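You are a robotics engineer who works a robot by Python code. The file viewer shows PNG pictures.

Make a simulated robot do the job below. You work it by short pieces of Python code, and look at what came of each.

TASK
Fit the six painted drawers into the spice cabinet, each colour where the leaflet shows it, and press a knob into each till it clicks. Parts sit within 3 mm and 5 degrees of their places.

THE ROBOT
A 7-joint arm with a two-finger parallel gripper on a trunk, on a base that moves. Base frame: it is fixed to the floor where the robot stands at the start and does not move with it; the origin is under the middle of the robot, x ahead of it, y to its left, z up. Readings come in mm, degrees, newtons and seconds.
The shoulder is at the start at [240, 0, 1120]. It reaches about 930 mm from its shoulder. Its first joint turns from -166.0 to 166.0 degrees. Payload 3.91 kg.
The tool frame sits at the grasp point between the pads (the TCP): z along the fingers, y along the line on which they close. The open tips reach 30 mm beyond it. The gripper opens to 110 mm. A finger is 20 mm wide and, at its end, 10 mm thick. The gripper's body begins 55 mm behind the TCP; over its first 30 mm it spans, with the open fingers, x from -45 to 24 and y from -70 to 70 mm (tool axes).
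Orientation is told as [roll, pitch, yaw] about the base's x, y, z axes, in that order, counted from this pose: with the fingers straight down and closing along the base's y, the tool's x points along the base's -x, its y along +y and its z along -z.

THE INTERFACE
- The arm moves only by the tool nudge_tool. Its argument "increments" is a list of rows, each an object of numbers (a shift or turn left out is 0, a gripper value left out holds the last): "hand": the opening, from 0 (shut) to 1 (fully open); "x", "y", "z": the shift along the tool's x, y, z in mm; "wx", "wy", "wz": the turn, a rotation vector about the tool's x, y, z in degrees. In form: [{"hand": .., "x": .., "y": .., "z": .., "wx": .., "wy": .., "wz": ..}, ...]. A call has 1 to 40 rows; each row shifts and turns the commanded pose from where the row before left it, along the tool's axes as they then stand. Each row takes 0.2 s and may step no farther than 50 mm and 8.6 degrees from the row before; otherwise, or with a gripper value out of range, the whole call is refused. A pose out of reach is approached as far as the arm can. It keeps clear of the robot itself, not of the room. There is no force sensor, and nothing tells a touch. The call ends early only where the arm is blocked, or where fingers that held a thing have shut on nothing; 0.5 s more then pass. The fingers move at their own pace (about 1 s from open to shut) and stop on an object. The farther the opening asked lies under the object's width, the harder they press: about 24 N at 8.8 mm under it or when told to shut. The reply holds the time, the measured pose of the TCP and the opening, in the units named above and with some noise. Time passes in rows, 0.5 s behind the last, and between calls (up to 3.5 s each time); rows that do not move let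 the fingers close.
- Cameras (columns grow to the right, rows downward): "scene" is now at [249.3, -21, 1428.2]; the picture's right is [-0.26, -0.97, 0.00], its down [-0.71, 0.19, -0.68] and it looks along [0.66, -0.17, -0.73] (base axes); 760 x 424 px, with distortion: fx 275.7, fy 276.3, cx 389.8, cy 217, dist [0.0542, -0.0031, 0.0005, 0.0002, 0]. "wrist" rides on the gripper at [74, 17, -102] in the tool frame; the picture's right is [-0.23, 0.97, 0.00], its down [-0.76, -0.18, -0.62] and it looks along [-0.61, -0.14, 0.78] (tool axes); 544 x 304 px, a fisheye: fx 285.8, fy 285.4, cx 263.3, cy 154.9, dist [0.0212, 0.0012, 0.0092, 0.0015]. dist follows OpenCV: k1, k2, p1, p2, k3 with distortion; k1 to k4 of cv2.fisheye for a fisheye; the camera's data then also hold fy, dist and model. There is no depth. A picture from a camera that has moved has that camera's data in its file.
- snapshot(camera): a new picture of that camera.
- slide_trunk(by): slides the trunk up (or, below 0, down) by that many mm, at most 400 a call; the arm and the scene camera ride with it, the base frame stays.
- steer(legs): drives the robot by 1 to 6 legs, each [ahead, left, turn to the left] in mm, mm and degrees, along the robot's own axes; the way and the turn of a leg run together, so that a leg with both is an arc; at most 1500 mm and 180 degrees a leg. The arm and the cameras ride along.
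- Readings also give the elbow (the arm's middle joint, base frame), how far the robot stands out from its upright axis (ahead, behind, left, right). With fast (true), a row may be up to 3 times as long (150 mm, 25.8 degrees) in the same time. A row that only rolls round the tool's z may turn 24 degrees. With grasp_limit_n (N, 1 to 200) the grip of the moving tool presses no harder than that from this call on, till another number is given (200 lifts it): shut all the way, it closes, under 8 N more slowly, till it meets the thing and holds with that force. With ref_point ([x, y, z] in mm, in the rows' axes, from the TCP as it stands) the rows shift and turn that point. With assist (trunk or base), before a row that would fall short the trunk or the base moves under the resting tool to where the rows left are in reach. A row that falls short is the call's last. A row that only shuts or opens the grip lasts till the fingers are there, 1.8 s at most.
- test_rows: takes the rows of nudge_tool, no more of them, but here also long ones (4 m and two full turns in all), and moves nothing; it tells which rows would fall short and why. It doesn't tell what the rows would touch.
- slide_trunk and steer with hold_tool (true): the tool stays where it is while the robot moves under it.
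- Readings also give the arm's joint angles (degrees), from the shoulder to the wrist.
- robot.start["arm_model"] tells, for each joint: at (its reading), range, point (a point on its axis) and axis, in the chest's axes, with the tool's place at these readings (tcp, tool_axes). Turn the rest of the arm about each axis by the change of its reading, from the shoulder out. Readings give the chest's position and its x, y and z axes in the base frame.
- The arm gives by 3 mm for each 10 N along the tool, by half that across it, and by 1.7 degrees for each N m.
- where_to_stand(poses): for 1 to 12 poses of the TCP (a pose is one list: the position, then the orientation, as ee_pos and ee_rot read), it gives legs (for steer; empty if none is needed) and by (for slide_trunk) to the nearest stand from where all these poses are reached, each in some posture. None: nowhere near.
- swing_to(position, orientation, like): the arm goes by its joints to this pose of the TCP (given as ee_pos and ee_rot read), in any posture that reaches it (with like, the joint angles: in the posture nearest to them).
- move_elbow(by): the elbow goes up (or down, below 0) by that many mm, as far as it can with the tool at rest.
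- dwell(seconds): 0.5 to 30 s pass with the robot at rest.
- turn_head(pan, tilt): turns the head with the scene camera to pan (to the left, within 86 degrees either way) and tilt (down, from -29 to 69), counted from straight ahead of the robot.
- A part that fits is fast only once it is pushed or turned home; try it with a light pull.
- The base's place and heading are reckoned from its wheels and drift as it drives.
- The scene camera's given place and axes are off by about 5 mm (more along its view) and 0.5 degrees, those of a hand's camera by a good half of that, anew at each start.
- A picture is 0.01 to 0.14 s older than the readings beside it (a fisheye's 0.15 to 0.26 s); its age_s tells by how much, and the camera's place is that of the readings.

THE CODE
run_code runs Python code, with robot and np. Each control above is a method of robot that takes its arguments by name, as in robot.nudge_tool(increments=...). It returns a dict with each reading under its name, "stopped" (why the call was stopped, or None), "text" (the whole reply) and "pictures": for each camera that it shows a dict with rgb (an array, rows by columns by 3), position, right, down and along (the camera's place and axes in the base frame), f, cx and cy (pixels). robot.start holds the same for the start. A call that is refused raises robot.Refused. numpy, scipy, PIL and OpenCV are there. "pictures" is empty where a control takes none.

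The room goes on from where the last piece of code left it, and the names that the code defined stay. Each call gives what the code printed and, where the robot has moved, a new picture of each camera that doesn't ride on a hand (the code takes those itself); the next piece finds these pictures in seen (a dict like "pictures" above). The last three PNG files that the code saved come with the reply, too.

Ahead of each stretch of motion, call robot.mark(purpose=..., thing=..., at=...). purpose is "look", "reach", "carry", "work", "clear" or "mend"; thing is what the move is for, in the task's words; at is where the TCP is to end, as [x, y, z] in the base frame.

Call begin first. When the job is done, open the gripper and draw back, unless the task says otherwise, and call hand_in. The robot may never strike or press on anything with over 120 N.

Request:
begin()

```text
The code runs in /workdir/runs/start0.
time_s: 0.0
ee_pos: [325.5, -317.2, 1232.0]
ee_rot: [0.1, -0.1, 0.0]
grip_width: 110.0
joint angles: [6.4, 117.4, 53.6, 112.8, 48.6, 107.9, 44.9]
elbow: [547.3, -65.2, 1304.9]
trunk travel left (down, up): [-635.0, 48.0]
robot x, y, heading: [2.3, -0.2, -0.4]
stands out: [622.0, 340.0, 340.0, 388.0]
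chest position: [138.9, -1.0, 1120.0]
chest axes: [[1.0, 0.0, 0.0], [0.0, 1.0, 0.0], [0.0, 0.0, 1.0]]
head pan, tilt: [-14.8, 47.0]
at 0 s; pictures: scene
```

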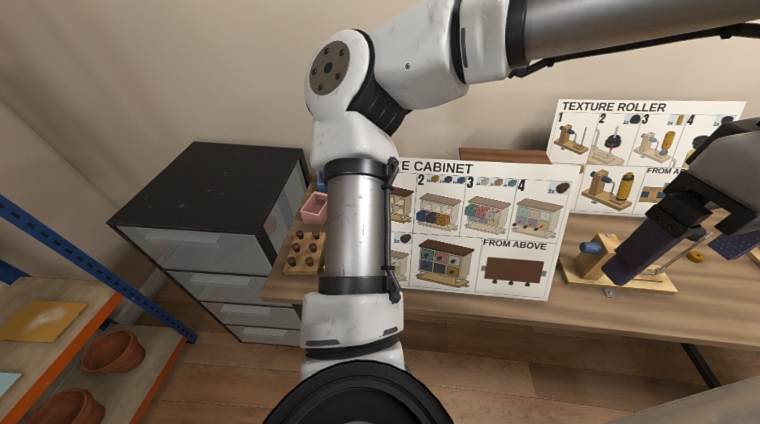

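```python
from PIL import Image
import cv2, json
s=robot.start
for k,v in s.items():
    if k!='pictures': print(k, v)
for c,p in s['pictures'].items():
    print(c,{k:v for k,v in p.items() if k!='rgb'})
def save(p,name,scale=2,crop=None):
    im=p['rgb'] if isinstance(p,dict) else p
    if crop: im=im[crop[1]:crop[3],crop[0]:crop[2]]
    im=cv2.resize(np.ascontiguousarray(im),None,fx=scale,fy=scale,interpolation=cv2.INTER_CUBIC)
    Image.fromarray(im).save(name)
r=robot.snapshot(camera='wrist'); print({k:v for k,v in r['pictures']['wrist'].items() if k!='rgb'})
save(r['pictures']['wrist'],'w.png')
save(s['pictures']['scene'],'s.png')
save(s['pictures']['scene'],'s2.png',5,(370,140,600,320))
```

```text
stopped None
text time_s: 0.0
ee_pos: [325.5, -317.2, 1232.0]
ee_rot: [0.1, -0.1, 0.0]
grip_width: 110.0
joint angles: [6.4, 117.4, 53.6, 112.8, 48.6, 107.9, 44.9]
elbow: [547.3, -65.2, 1304.9]
trunk travel left (down, up): [-635.0, 48.0]
robot x, y, heading: [2.3, -0.2, -0.4]
stands out: [622.0, 340.0, 340.0, 388.0]
chest position: [138.9, -1.0, 1120.0]
chest axes: [[1.0, 0.0, 0.0], [0.0, 1.0, 0.0], [0.0, 0.0, 1.0]]
head pan, tilt: [-14.8, 47.0]
time_s 0.0
ee_pos [325.5, -317.2, 1232.0]
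ee_rot [0.1, -0.1, 0.0]
grip_width 110.0
joint angles [6.4, 117.4, 53.6, 112.8, 48.6, 107.9, 44.9]
elbow [547.3, -65.2, 1304.9]
trunk travel left (down, up) [-635.0, 48.0]
robot x, y, heading [2.3, -0.2, -0.4]
stands out [622.0, 340.0, 340.0, 388.0]
chest position [138.9, -1.0, 1120.0]
chest axes [[1.0, 0.0, 0.0], [0.0, 1.0, 0.0], [0.0, 0.0, 1.0]]
head pan, tilt [-14.8, 47.0]
arm_model {'at': [6.37, 117.45, 53.6, 112.76, 48.62, 107.88, 44.91], 'range': [[-164.0, 164.0], [-66.0, 124.0], [-147.0, 147.0], [2.0, 147.0], [-164.0, 164.0], [-115.0, 115.0], [-172.0, 172.0]], 'point': [[100.0, 0.0, 100.0], [100.0, 0.0, 0.0], [195.3, -10.6, 49.8], [404.8, -62.6, 184.5], [350.9, -153.7, 242.1], [185.8, -318.1, 317.3], [185.8, -318.1, 247.3]], 'axis': [[0.0, 0.0, -1.0], [-0.111, -0.9938, 0.0], [0.882, -0.0985, 0.4609], [0.3028, -0.631, -0.7143], [-0.6742, -0.6715, 0.3074], [0.7056, -0.7086, -0.0004], [-0.0005, 0.0, -1.0]], 'slides': [False, False, False, False, False, False, False], 'tcp': [185.7, -318.1, 112.3], 'tool_axes': [[-1.0, 0.0006, 0.0005], [0.0006, 1.0, 0.0], [-0.0005, 0.0, -1.0]]}
scene {'position': array([ 249.3,  -21. , 1428.2]), 'right': array([-0.2558, -0.9667,  0.    ]), 'down': array([-0.7072,  0.1871, -0.6818]), 'along': array([ 0.6591, -0.1744, -0.7315]), 'f': 275.7, 'cx': 389.8, 'cy': 217.0, 'fy': 276.3, 'dist': array([ 0.0542, -0.0031,  0.0005,  0.0002,  0.    ]), 'model': 'radial', 'age_s': 0.044}
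wrist {'position': array([ 252.6, -299.7, 1335.9]), 'right': array([0.2266, 0.974 , 0.    ]), 'down': array([ 0.7623, -0.1774,  0.6224]), 'along': array([ 0.6062, -0.141 , -0.7827]), 'f': 285.8, 'cx': 263.3, 'cy': 154.9, 'fy': 285.4, 'dist': array([0.0212, 0.0012, 0.0092, 0.0015]), 'model': 'fisheye', 'age_s': 0.193}
{'position': array([ 252.6, -299.7, 1335.9]), 'right': array([0.2266, 0.974 , 0.    ]), 'down': array([ 0.7623, -0.1774,  0.6224]), 'along': array([ 0.6062, -0.141 , -0.7827]), 'f': 285.8, 'cx': 263.3, 'cy': 154.9, 'fy': 285.4, 'dist': array([0.0212, 0.0012, 0.0092, 0.0015]), 'model': 'fisheye', 'age_s': 0.193}
at 0 s; pictures: w.png, s.png, s2.png
```

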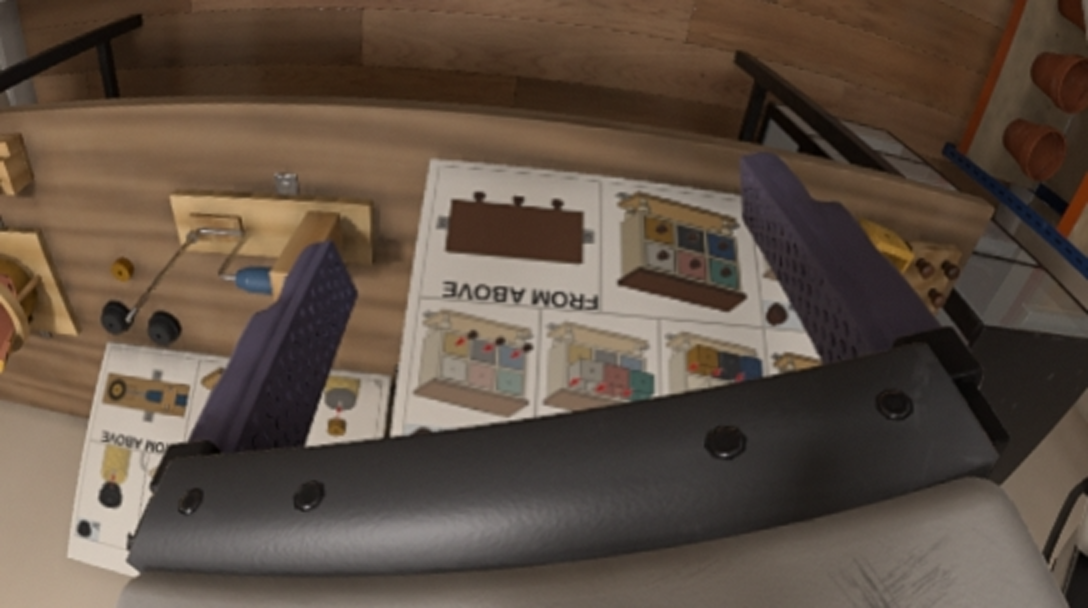

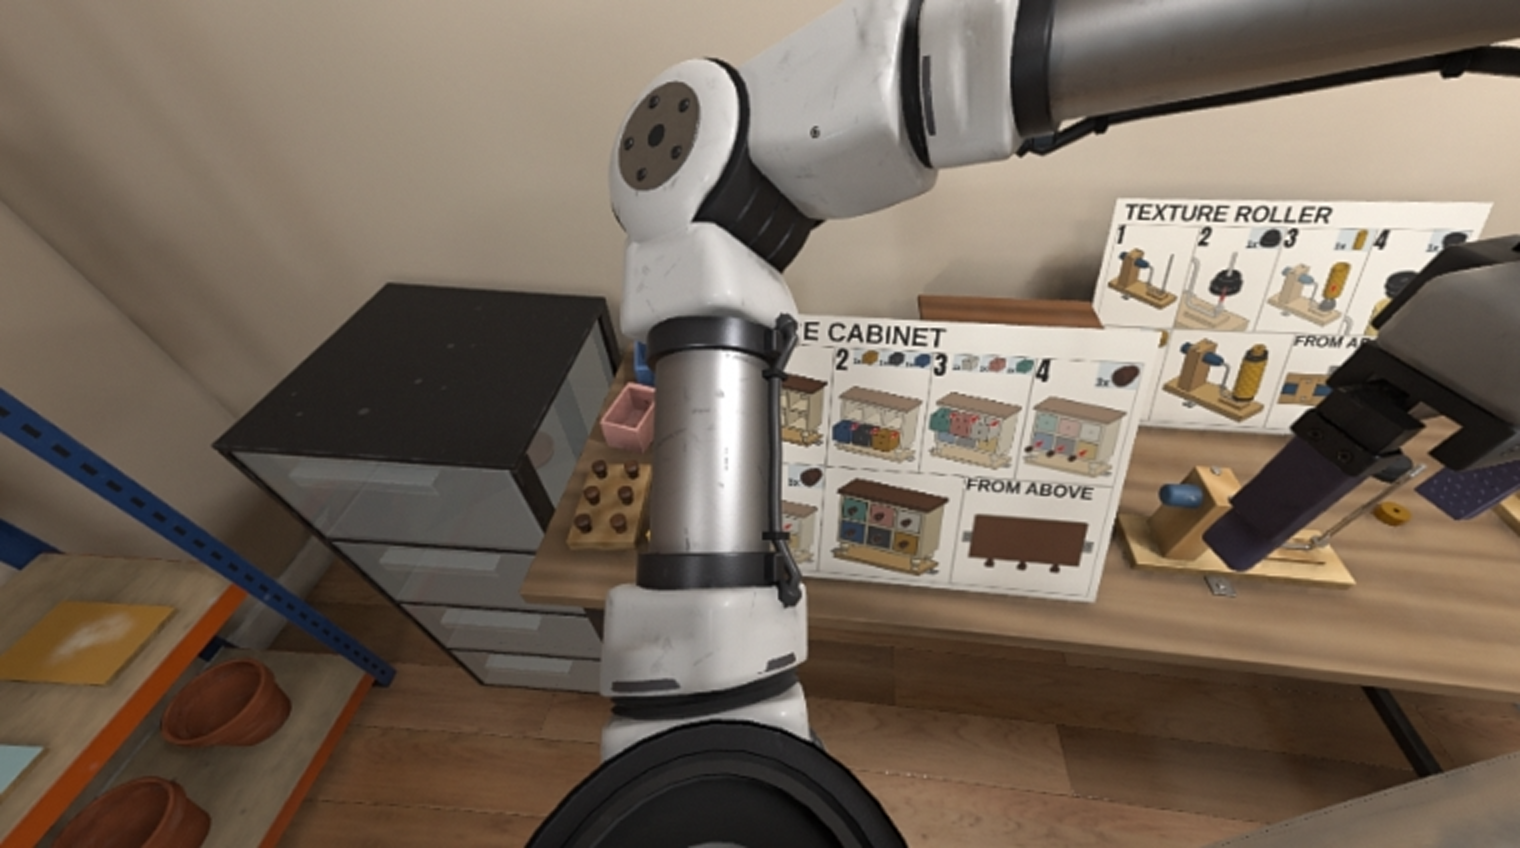

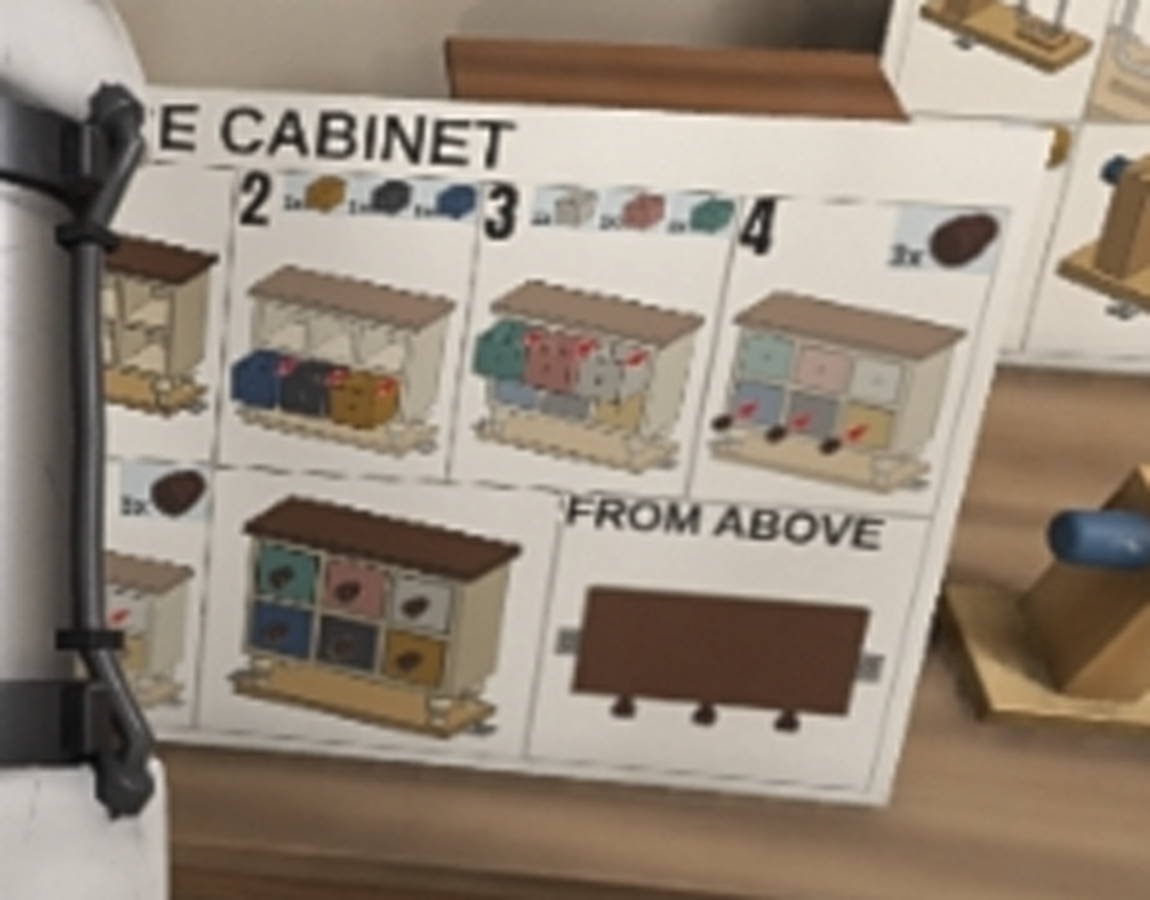

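```python
from scipy.spatial.transform import Rotation as Rot
def Kmat(p): return np.array([[p['f'],0,p['cx']],[0,p['fy'],p['cy']],[0,0,1.]])
def Rcam(p): return np.array([p['right'],p['down'],p['along']]).T
def ray(p,uv):
    pts=np.array(uv,float).reshape(-1,1,2)
    if p['model']=='fisheye': n=cv2.fisheye.undistortPoints(pts,Kmat(p),np.array(p['dist'],float))
    else: n=cv2.undistortPoints(pts,Kmat(p),np.array(p['dist'],float))
    n=n.reshape(-1,2); d=np.c_[n,np.ones(len(n))]@Rcam(p).T
    d/=np.linalg.norm(d,axis=1)[:,None]
    return d[0] if np.ndim(uv)==1 else d
def proj(p,X):
    X=np.array(X,float); one=X.ndim==1
    Xc=(X.reshape(-1,3)-p['position'])@Rcam(p)
    if p['model']=='fisheye':
        r=np.hypot(Xc[:,0],Xc[:,1]); th=np.arctan2(r,Xc[:,2]); k=p['dist']
        td=th*(1+k[0]*th**2+k[1]*th**4+k[2]*th**6+k[3]*th**8)
        uv=np.c_[p['f']*td*Xc[:,0]/np.maximum(r,1e-9)+p['cx'],p['fy']*td*Xc[:,1]/np.maximum(r,1e-9)+p['cy']]
    else:
        uv=cv2.projectPoints(Xc.reshape(-1,1,3),np.zeros(3),np.zeros(3),Kmat(p),np.array(p['dist'],float))[0].reshape(-1,2)
    return uv[0] if one else uv
def onz(p,uv,z):
    d=ray(p,uv); o=np.array(p['position'])
    return o+d*((z-o[2])/d[...,2])[...,None]
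def tri(*obs):
    A=np.zeros((3,3));b=np.zeros(3)
    for p,uv in obs:
        d=ray(p,uv);M=np.eye(3)-np.outer(d,d);A+=M;b+=M@p['position']
    X=np.linalg.solve(A,b)
    return X.round(1),[round(float(np.linalg.norm(proj(p,X)-uv)),1) for p,uv in obs]
S0=s['pictures']['scene'];W0=r['pictures']['wrist']
np.set_printoptions(suppress=True,precision=2,linewidth=150)
print('leaflet br',tri((S0,(547,300.5)),(W0,(215,79))))
print('table corner',tri((S0,(261,298)),(W0,(497,103))))
print('bracket',tri((S0,(610,293)),(W0,(143,91))))
print('yellow',tri((S0,(696,256)),(W0,(61,134))))
print('leaflet mid',tri((S0,(556,243)),(W0,(208,148))))
print('leaflet mid2',tri((S0,(482,238)),(W0,(301,157))))
```

```text
leaflet br (array([ 441.7, -437.2,  837.5]), [1.0, 1.1])
table corner (array([599.1, 178.5, 856.9]), [1.1, 1.0])
bracket (array([ 429.1, -595.8,  825. ]), [0.7, 0.7])
yellow (array([ 470. , -889.2,  815.1]), [0.2, 0.2])
leaflet mid (array([ 514. , -457.1,  952.5]), [0.2, 0.2])
leaflet mid2 (array([ 557.6, -305.9,  965.4]), [0.2, 0.3])
at 0 s; pictures: none, as the robot has not moved
```

```python
for n,uv in dict(tc=(261,298),edge2=(760,346),tfar=(316,170),pink=(314,222),knobs=(303,265),leaf=(547,300.5),leafL=(400,289),l2=(575,212),wall=(720,222)).items():
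    print(n,onz(S0,uv,835))
for z in (1000,1050,1100):
    print(z,[onz(S0,uv,z).round() for uv in [(459,148),(547,151),(552,164),(580,165),(398,157)]])
print('floor',[onz(S0,uv,0).round() for uv in [(240,341),(300,346),(193,341),(718,389)]])
def topdown(p,z,x0,x1,y0,y1,res=2):
    xs=np.arange(x1,x0,-res);ys=np.arange(y1,y0,-res)
    X,Y=np.meshgrid(xs,ys,indexing='ij');P=np.c_[X.ravel(),Y.ravel(),np.full(X.size,z)]
    uv=proj(p,P).reshape(len(xs),len(ys),2).astype(np.float32)
    return cv2.remap(np.ascontiguousarray(p['rgb']),uv[...,0],uv[...,1],cv2.INTER_CUBIC)
save(topdown(S0,835,200,1400,-1200,600,1.5),'t.png',1)
save(S0,'s2.png',7,(250,150,360,310))
```

```text
tc [615.36 186.21 835.  ]
edge2 [ 271.74 -768.17  835.  ]
tfar [1064.81   28.49  835.  ]
pink [820.7   53.74 835.  ]
knobs [680.44  90.89 835.  ]
leaf [ 444.67 -439.68  835.  ]
leafL [ 553.69 -126.43  835.  ]
l2 [ 664.8  -690.99  835.  ]
wall [  536.56 -1026.68   835.  ]
1000 [array([ 836., -373., 1000.]), array([ 760., -589., 1000.]), array([ 707., -566., 1000.]), array([ 685., -628., 1000.]), array([ 840., -200., 1000.])]
1050 [array([ 768., -332., 1050.]), array([ 700., -523., 1050.]), array([ 654., -502., 1050.]), array([ 634., -557., 1050.]), array([ 771., -179., 1050.])]
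1100 [array([ 699., -291., 1100.]), array([ 641., -457., 1100.]), array([ 600., -439., 1100.]), array([ 583., -486., 1100.]), array([ 702., -158., 1100.])]
floor [array([922., 561.,   0.]), array([819., 281.,   0.]), array([985., 777.,   0.]), array([  209., -1461.,     0.])]
at 0 s; pictures: t.png, s2.png
```

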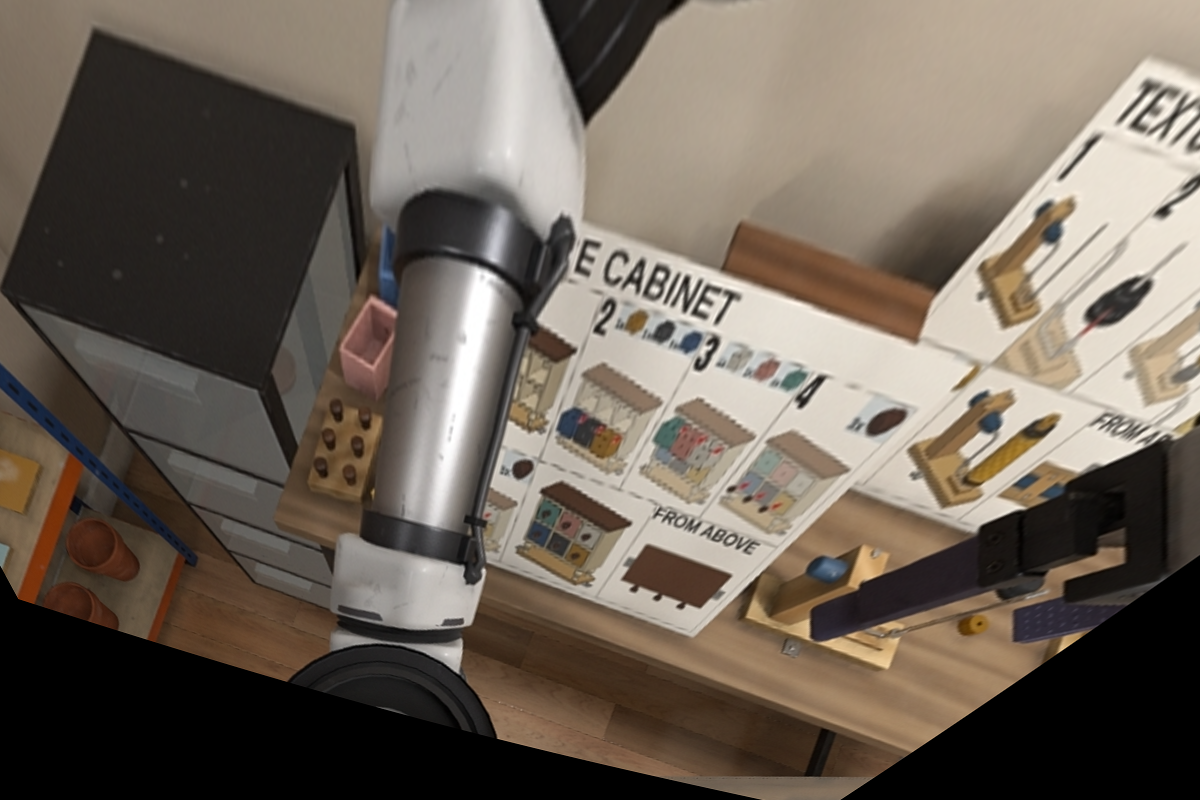

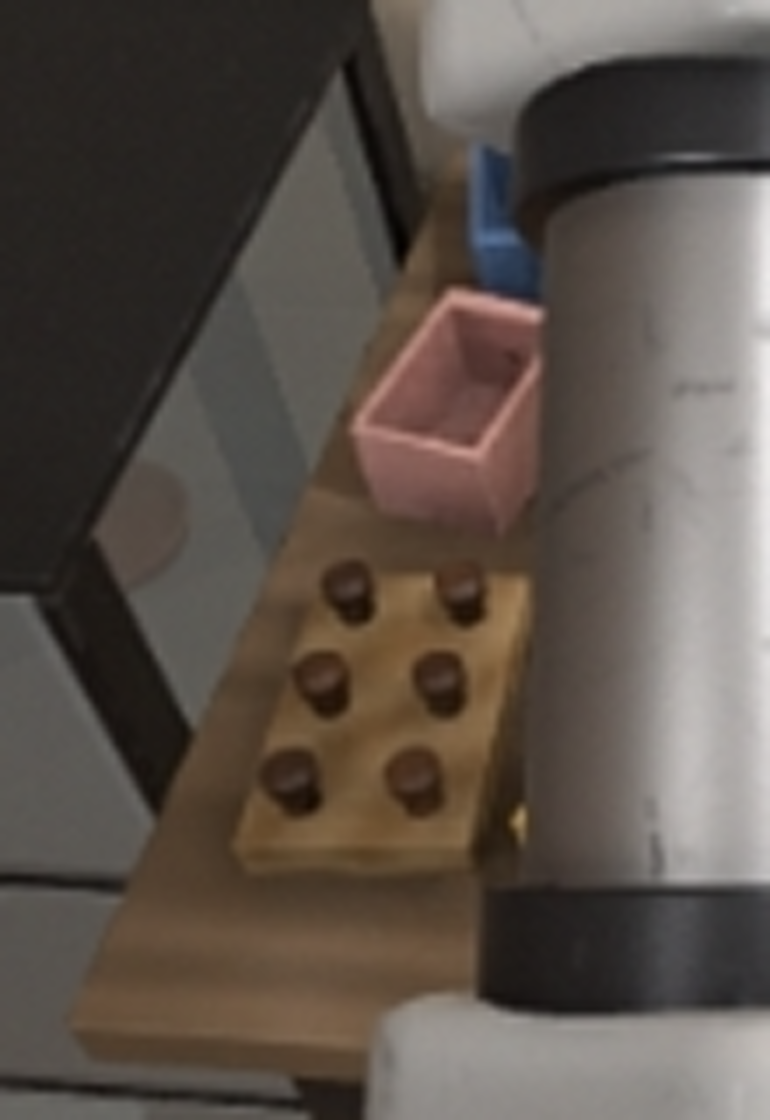

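```python
robot.mark(purpose='look',thing='floor beside the table',at=[325,-317,1232])
r=robot.turn_head(pan=60,tilt=58)
print(r['text'])
```

```text
time_s: 1.9
ee_pos: [325.5, -317.2, 1232.0]
ee_rot: [0.1, -0.1, 0.0]
grip_width: 110.0
joint angles: [6.4, 117.4, 53.6, 112.8, 48.6, 107.9, 44.9]
elbow: [547.3, -65.2, 1304.9]
trunk travel left (down, up): [-635.0, 48.0]
robot x, y, heading: [2.3, -0.2, -0.4]
stands out: [622.0, 340.0, 340.0, 388.0]
chest position: [138.9, -1.0, 1120.0]
chest axes: [[1.0, 0.0, 0.0], [0.0, 1.0, 0.0], [0.0, 0.0, 1.0]]
head pan, tilt: [59.9, 57.9]
at 2 s; pictures: scene
```

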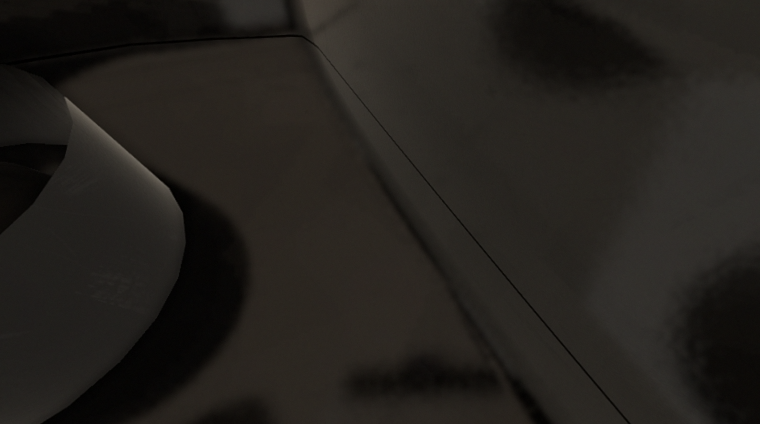

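```python
print(seen['scene']['position'])
r=robot.turn_head(pan=45,tilt=44)
```

```text
[ 205.5   61.3 1413.6]
at 3 s; pictures: scene
```

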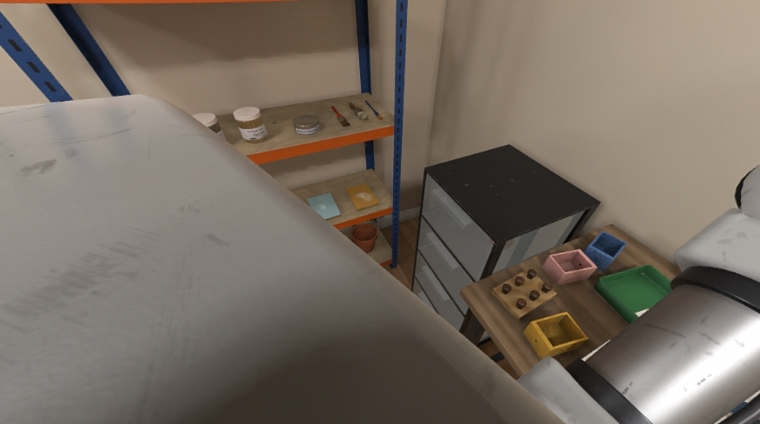

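```python
S1=seen['scene']; print(S1['position'])
save(S1,'s1.png',5,(450,210,700,390))
robot.mark(purpose='look',thing='spice cabinet',at=[325,-317,1232])
r=robot.turn_head(pan=-62,tilt=36)
S2=r['pictures']['scene'];save(S2,'s2.png',2)
```

```text
[ 229.8   60.  1432.7]
Traceback (most recent call last):
  File "code6", line 6, in <module>
    S2=r['pictures']['scene'];save(S2,'s2.png',2)
       ~~~~~~~~~~~~~^^^^^^^^^
KeyError: 'scene'
at 5 s; pictures: scene, s1.png
```

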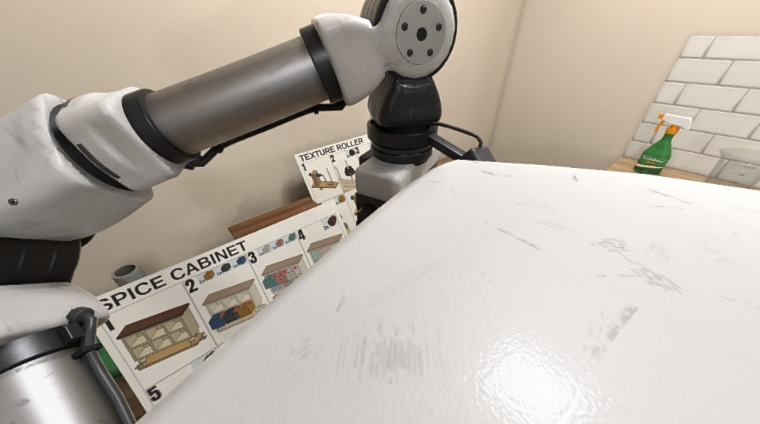

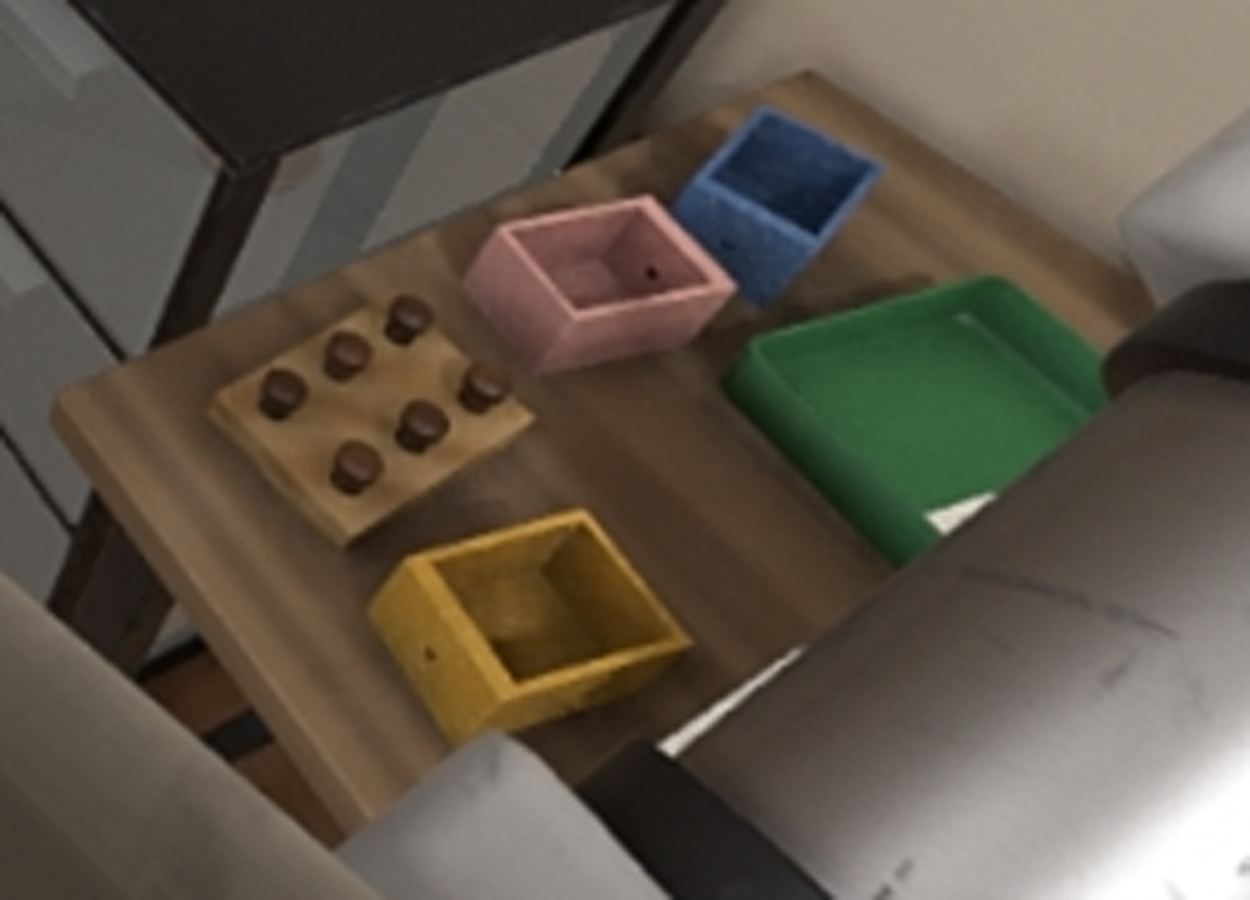

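```python
S2=seen['scene']
def rectify(p,look,up=(0,0,1),f=900,w=1000,h=800):
    a=np.array(look,float)-p['position'];a/=np.linalg.norm(a)
    rr=np.cross(a,up);rr/=np.linalg.norm(rr);d=np.cross(a,rr)
    U,V=np.meshgrid(np.arange(w)-w/2,np.arange(h)-h/2)
    P=p['position']+ (a[None]*f+U.reshape(-1,1)*rr+V.reshape(-1,1)*d)
    uv=proj(p,P).reshape(h,w,2).astype(np.float32)
    im=cv2.remap(np.ascontiguousarray(p['rgb']),uv[...,0],uv[...,1],cv2.INTER_CUBIC)
    return dict(rgb=im,position=np.array(p['position']),right=rr,down=d,along=a,f=f,fy=f,cx=w/2,cy=h/2,dist=np.zeros(5),model='radial')
save(rectify(W0,[350,-1100,835],f=1000),'w.png',1)
print(onz(W0,(8,95),835),onz(W0,(37,166),835),onz(W0,(0,55),835))
print('roof',tri((S0,(459,148)),(S2,(229,227))),tri((S0,(547,151)),(S2,(310,196))))
print('corner',ray(S2,(491,140)),ray(S2,(525,0)),S2['position'])
save(S2,'s2.png',5,(80,180,370,424))
```

```text
[ 310.87 -965.46  835.  ] [  531.58 -1040.65   835.  ] [ 215.95 -914.47  835.  ]
roof (array([ 929.5, -428.2,  936.4]), [1.2, 1.3]) (array([ 806.8, -640.4,  964.3]), [1.0, 0.8])
corner [ 0.12 -0.94 -0.33] [ 0.13 -0.99  0.02] [ 212.5  -79.8 1444.9]
at 5 s; pictures: w.png, s2.png
```

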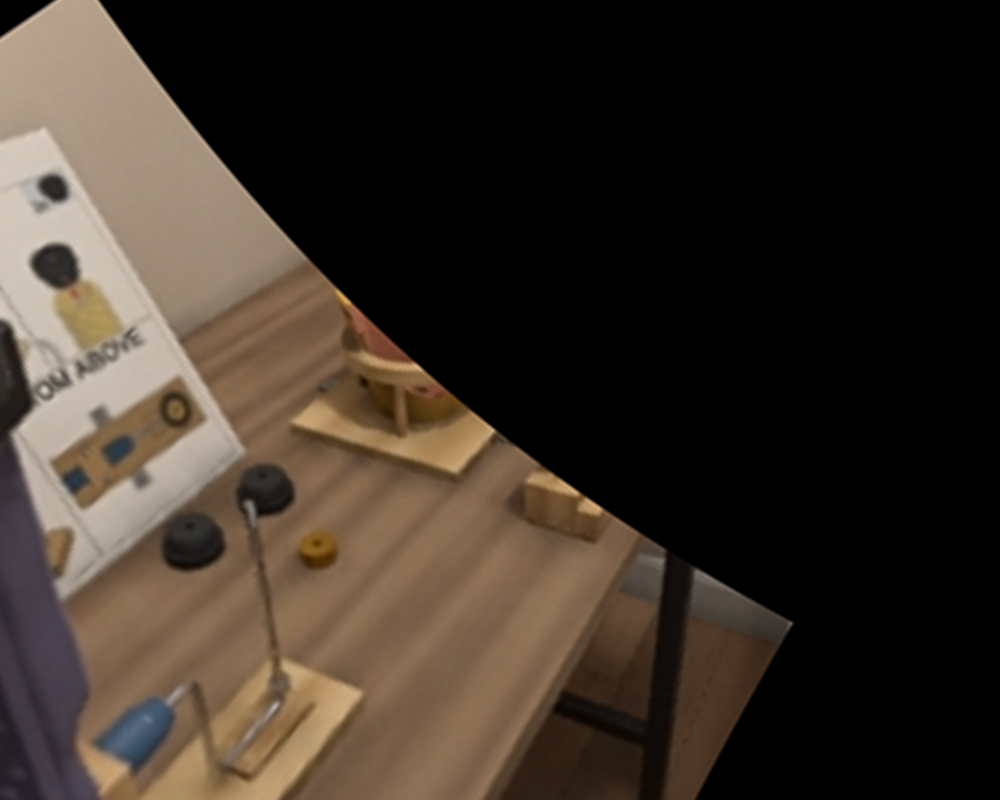

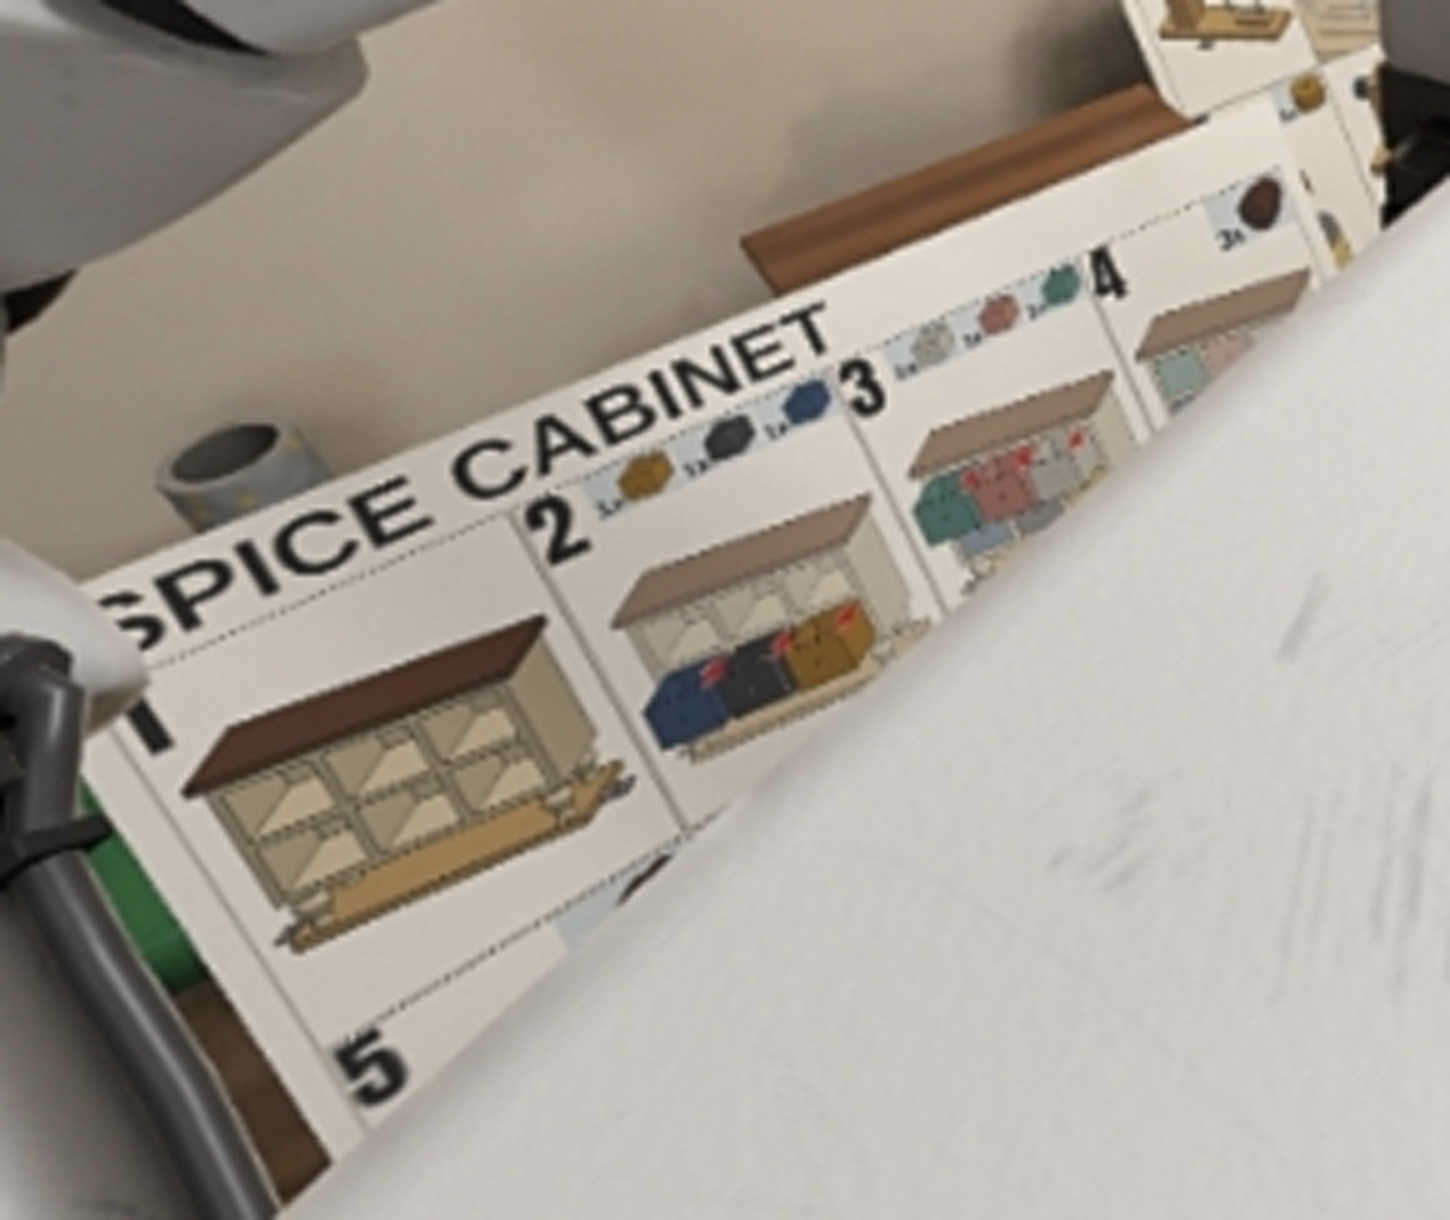

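```python
TH=np.radians(-19.8)
U=np.array([np.cos(TH),np.sin(TH),0]);V=np.array([-np.sin(TH),np.cos(TH),0]);Z=np.array([0,0,1.])
RT=np.array([U,V,Z]).T
def T(p): return np.array(p)@RT
def B(q): return np.array(q)@RT.T
a,b,c=np.array([441.7,-437.2,837.5]),np.array([514,-457.1,952.5]),np.array([557.6,-305.9,965.4])
d=onz(S0,(400,289),837)
pts=np.array([a,b,c,d]);n=np.linalg.svd(pts-pts.mean(0))[2][2];print(T(n))
def onplane(p,uv,P0,n):
    d=ray(p,uv);o=p['position'];return o+d*(((P0-o)@n)/(d@n))[...,None]
for nm,p,uv in [('br',S0,(547,300.5)),('tr',S0,(580,165)),('t',S0,(400,157)),('tl',S2,(96,297)),('l',S2,(96,336)),('l',S2,(146,412)),('tr',S2,(333,198)),('tl',S1,(635,313))]:
    print(nm,T(onplane(p,uv,pts.mean(0),n)))
print('table',[T(onz(S1,uv,835)) for uv in [(460,289),(611,224),(520,372),(678,268)]])
print('tc',T(tri((S0,(261,298)),(S1,(460,290)),(W0,(497,103)))[0]))
for z in (950,1000,1030): print(z,[T(onz(S0,uv,z)).round() for uv in [(459,148),(547,151),(552,164)]])
print('texture leaflet',T(onz(S0,(575,212),835)),T(onz(W0,(54,172),835)))
print('shelf',T(onz(S1,(394,268),0)),[T(onz(S1,uv,1000)) for uv in[(394,128),(250,158)]], T(ray(S1,(40,70))),T(S1['position']))
print('filing',[T(onz(S0,uv,1000)) for uv in[(108,222),(257,235),(302,148),(194,142)]],T(tri((S0,(257,235)),(S1,(496,243)))[0]),T(tri((S0,(302,148)),(S1,(598,202)))[0]))
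AM=s['arm_model']
AMp=np.array(AM['point']);AMa=np.array(AM['axis']);AMa/=np.linalg.norm(AMa,axis=1)[:,None];AM0=np.array(AM['at']);RNG=np.array(AM['range'])
def rotm(a,t):
    K=np.array([[0,-a[2],a[1]],[a[2],0,-a[0]],[-a[1],a[0],0]]);return np.eye(3)+np.sin(t)*K+(1-np.cos(t))*K@K
def fk(q):
    R=np.eye(3);t=np.zeros(3);P=[];A=[]
    for i in range(7):
        P.append(R@AMp[i]+t);A.append(R@AMa[i])
        Ri=rotm(AMa[i],np.radians(q[i]-AM0[i]));ti=AMp[i]-Ri@AMp[i]
        t=R@ti+t;R=R@Ri
    return R@np.array(AM['tcp'])+t,R@np.array(AM['tool_axes']).T,np.array(P),np.array(A)
print(fk(np.zeros(7)))
```

```text
[ 0.87  0.02 -0.49]
br [ 566.59 -262.32  836.33]
tr [ 713.75 -259.85 1099.8 ]
t [ 708.31   84.78 1104.01]
tl [ 709.43  127.71 1107.74]
l [ 684.17  148.18 1063.37]
l [615.91 148.78 941.24]
tr [ 716.97 -269.52 1105.17]
tl [ 648.81  172.15 1001.05]
table [array([507.22, 394.1 , 835.  ]), array([1038.33,  392.38,  835.  ]), array([504.47, 197.21, 835.  ]), array([1036.9 ,  222.47,  835.  ])]
tc [506.71 384.79 842.3 ]
950 [array([992., -83., 950.]), array([ 993., -339.,  950.]), array([ 929., -335.,  950.])]
1000 [array([ 913.,  -67., 1000.]), array([ 915., -297., 1000.]), array([ 857., -293., 1000.])]
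1030 [array([ 866.,  -58., 1030.]), array([ 868., -272., 1030.]), array([ 814., -268., 1030.])]
texture leaflet [ 859.56 -424.95  835.  ] [ 867.09 -738.52  835.  ]
shelf [ 655.65 1053.26    0.  ] [array([ 582.62,  926.15, 1000.  ]), array([ 128.3 ,  929.58, 1000.  ])] [-0.38  0.9  -0.21] [ 195.89  134.29 1432.7 ]
filing [array([ 577.3 ,  658.06, 1000.  ]), array([ 568.13,  356.97, 1000.  ]), array([ 875.21,  361.22, 1000.  ]), array([ 872.22,  658.2 , 1000.  ])] [735.37 507.18 777.8 ] [1205.64  516.74  769.  ]
(array([  99.94,   -0.  , -925.07]), array([[-1.,  0., -0.],
       [ 0.,  1., -0.],
       [ 0., -0., -1.]]), array([[ 100.  ,    0.  ,  100.  ],
       [ 100.  ,    0.  ,    0.  ],
       [  99.99,    0.04, -108.05],
       [ 135.26,    0.02, -360.03],
       [  99.94,   -0.  , -475.25],
       [  99.97,    0.03, -720.07],
       [  99.99,    0.  , -790.07]]), array([[ 0.,  0., -1.],
       [-0., -1.,  0.],
       [-0.,  0., -1.],
       [ 0., -1., -0.],
       [-0.,  0., -1.],
       [ 0., -1., -0.],
       [-0., -0., -1.]]))
at 5 s; pictures: none, as the robot has not moved
```

```python
from scipy.spatial.transform import Slerp
R0=np.diag([-1.,1,-1])
def rpy2R(e): return Rot.from_euler('xyz',e,degrees=True).as_matrix()@R0
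def R2rpy(R): return Rot.from_matrix(R@R0.T).as_euler('xyz',degrees=True)
last=r
def pose(r=None):
    r=r or last
    return np.array(r['ee_pos'],float),rpy2R(r['ee_rot'])
def mkrows(wps,start=None,step=45,ang=8):
    p,R=start or pose(); rows=[]
    for w in wps:
        p1=np.array(w[0],float);R1=R if w[1] is None else w[1];o=w[2] if len(w)>2 else {}
        rv=Rot.from_matrix(R.T@R1).as_rotvec()
        n=max(1,int(np.ceil(np.linalg.norm(p1-p)/o.get('step',step))),int(np.ceil(np.degrees(np.linalg.norm(rv))/o.get('ang',ang))))
        p0,Ra=p,R
        for i in range(1,n+1):
            pi=p0+(p1-p0)*i/n;Ri=Ra@Rot.from_rotvec(rv*i/n).as_matrix()
            d=R.T@(pi-p);w_=np.degrees(Rot.from_matrix(R.T@Ri).as_rotvec())
            row=dict(zip(['x','y','z','wx','wy','wz'],[float(v) for v in (*d,*w_)]))
            if 'hand' in o and i==1: row['hand']=float(o['hand']/110)
            rows.append(row);p,R=pi,Ri
    return rows
def Rt(yaw,pitch=0,roll=0): # table-frame yaw; pitch>0 swings the fingers forward from straight down; roll about the tool's z
    return RT@Rot.from_euler('z',yaw,degrees=True).as_matrix()@Rot.from_euler('y',-pitch,degrees=True).as_matrix()@R0@Rot.from_euler('z',roll,degrees=True).as_matrix()
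for P,R in [([760,40,1230],Rt(-75,0)),([760,-100,1230],Rt(0,-10)),([780,-330,1230],Rt(75,0))]:
    rows=mkrows([(B(P),R)]);print(len(rows),robot.test_rows(increments=rows)['text'])
```

```text
12 would fall short: row 10, 11, 12 (row 10: joint 6, 7 at its end (1 is at the shoulder); short by 21.0 mm and 5.0 degrees; another posture of the arm reaches the last pose; with assist the robot looks for a place from which the rows are in reach)
8 every row is in reach
9 would fall short: row 9 (row 9: joint 6 at its end (1 is at the shoulder); short by 42.0 mm and 6.0 degrees; no clear posture reaches the last pose from here; it does with the base 71.0 mm ahead and -71.0 to the left; it does with the tool turned by [-17.0, -25.0, 0.0] degrees about the base axes; with assist the robot looks for a place from which the rows are in reach)
at 5 s; pictures: scene
```

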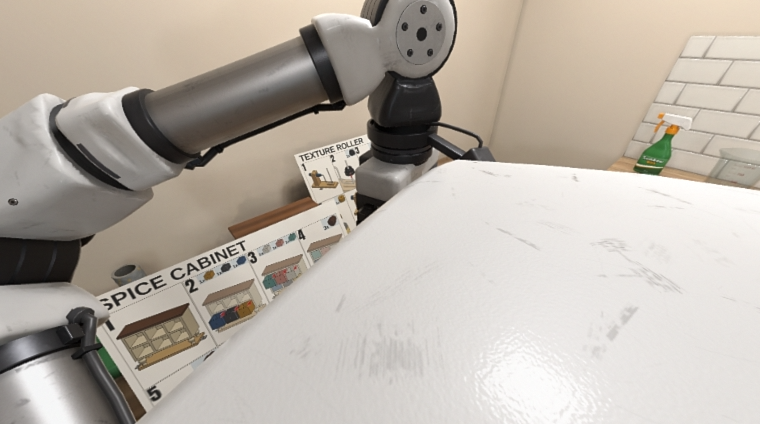

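```python
def brief(r):
    p,R=pose(r)
    print('t',r['time_s'],'T',T(p).round(1),'rot',r['ee_rot'],'w',r['grip_width'],'q',r['joint angles'],'elbowT',T(r['elbow']).round(),'chest',r['chest position'],'STOP' if r['stopped'] else '',r['stopped'] or '')
def go(wps,step=45,ang=8,**kw):
    global last
    rows=mkrows(wps,step=step,ang=ang)
    last=robot.nudge_tool(increments=rows,**kw);brief(last);return last
def snap(c='wrist'): return robot.snapshot(camera=c)['pictures'][c]
wp=[(B([775,-70,1220]),Rt(0,-10))]
t=robot.test_rows(increments=mkrows(wp))['text'];print(t)
if 'every' not in t: wp=[(B([760,-100,1230]),Rt(0,-10))]
robot.mark(purpose='look',thing='spice cabinet behind the leaflet',at=wp[0][0].tolist())
go(wp)
last=robot.turn_head(pan=-15,tilt=42)
W1=snap();save(W1['rgb'][::-1,::-1],'w.png',2.5)
```

```text
every row is in reach
t 7.6 T [ 775.   -69.  1219.2] rot [-0.2, 10.2, -19.8] w 110.0 q [4.1, 119.3, 88.7, 53.5, 58.8, 115.1, 135.4] elbowT [ 539.  130. 1297.] chest [138.9, -0.8, 1119.9]
at 9 s; pictures: scene, w.png
```

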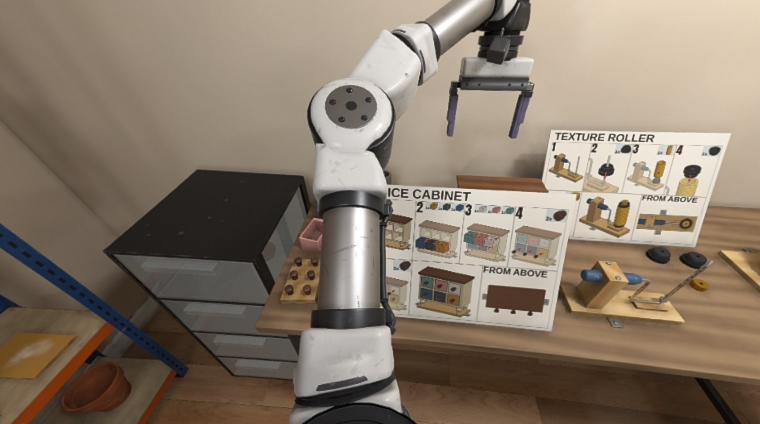

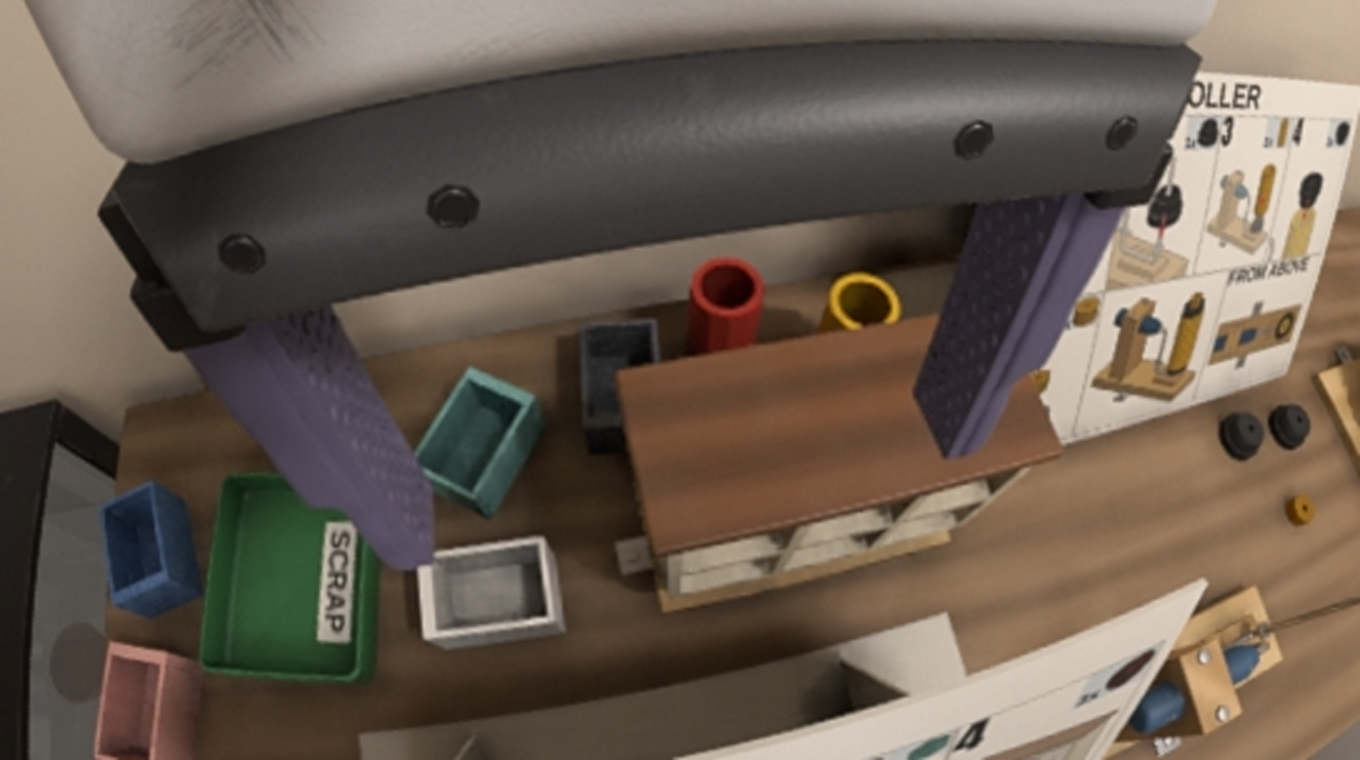

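```python
S3=seen['scene']
def avgsnap(c='wrist',n=6):
    ps=[snap(c) for _ in range(n)];p=dict(ps[-1])
    p['rgb']=np.mean([q['rgb'].astype(float) for q in ps],0).round().astype(np.uint8)
    for k in ('position','right','down','along'): p[k]=np.mean([q[k] for q in ps],0)
    return p
r1=robot.snapshot(camera='wrist');print(r1['text'])
W1=avgsnap()
print(np.abs(W1['rgb'].astype(float)-r1['pictures']['wrist']['rgb']).mean(), T(W1['position']))
def ortho(p,z,u0,u1,v0,v1,res=1,grid=50):
    us=np.arange(u1,u0,-res);vs=np.arange(v1,v0,-res)
    X,Y=np.meshgrid(us,vs,indexing='ij');P=B(np.c_[X.ravel(),Y.ravel(),np.full(X.size,z)])
    uv=proj(p,P).reshape(len(us),len(vs),2).astype(np.float32)
    im=cv2.remap(np.ascontiguousarray(p['rgb']),uv[...,0],uv[...,1],cv2.INTER_CUBIC)
    for u in range(int(np.ceil(u0/grid))*grid,int(u1),grid):
        y=int((u1-u)/res);cv2.putText(im,str(u),(0,y),0,.45,(0,255,255),1)
        for v in range(int(np.ceil(v0/grid))*grid,int(v1),grid):
            x=int((v1-v)/res);cv2.drawMarker(im,(x,y),(0,255,255),0,5,1);cv2.putText(im,str(v),(x-12,12),0,.45,(0,255,255),1)
    return im
save(ortho(W1,837,600,1100,-500,450,.65),'t.png',1)
save(ortho(S3,837,450,1100,-1200,-100,.8),'t2.png',1)
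save(W1['rgb'][::-1,::-1],'w.png',5,(220,120,520,304))
def wf(x,y,s=2.5): return (543-((x+.5)/s-.5),303-((y+.5)/s-.5))
print(T(tri((S0,(459,148)),(W1,wf(616,371)))[0]),T(tri((S0,(580,165)),(W1,wf(1207,582)))[0]))
```

```text
taken
2.9535039344685243 [ 719.19  -53.34 1333.4 ]
[ 899.21  -64.52 1008.9 ] [ 709.06 -259.03 1105.1 ]
at 9 s; pictures: t.png, t2.png, w.png
```

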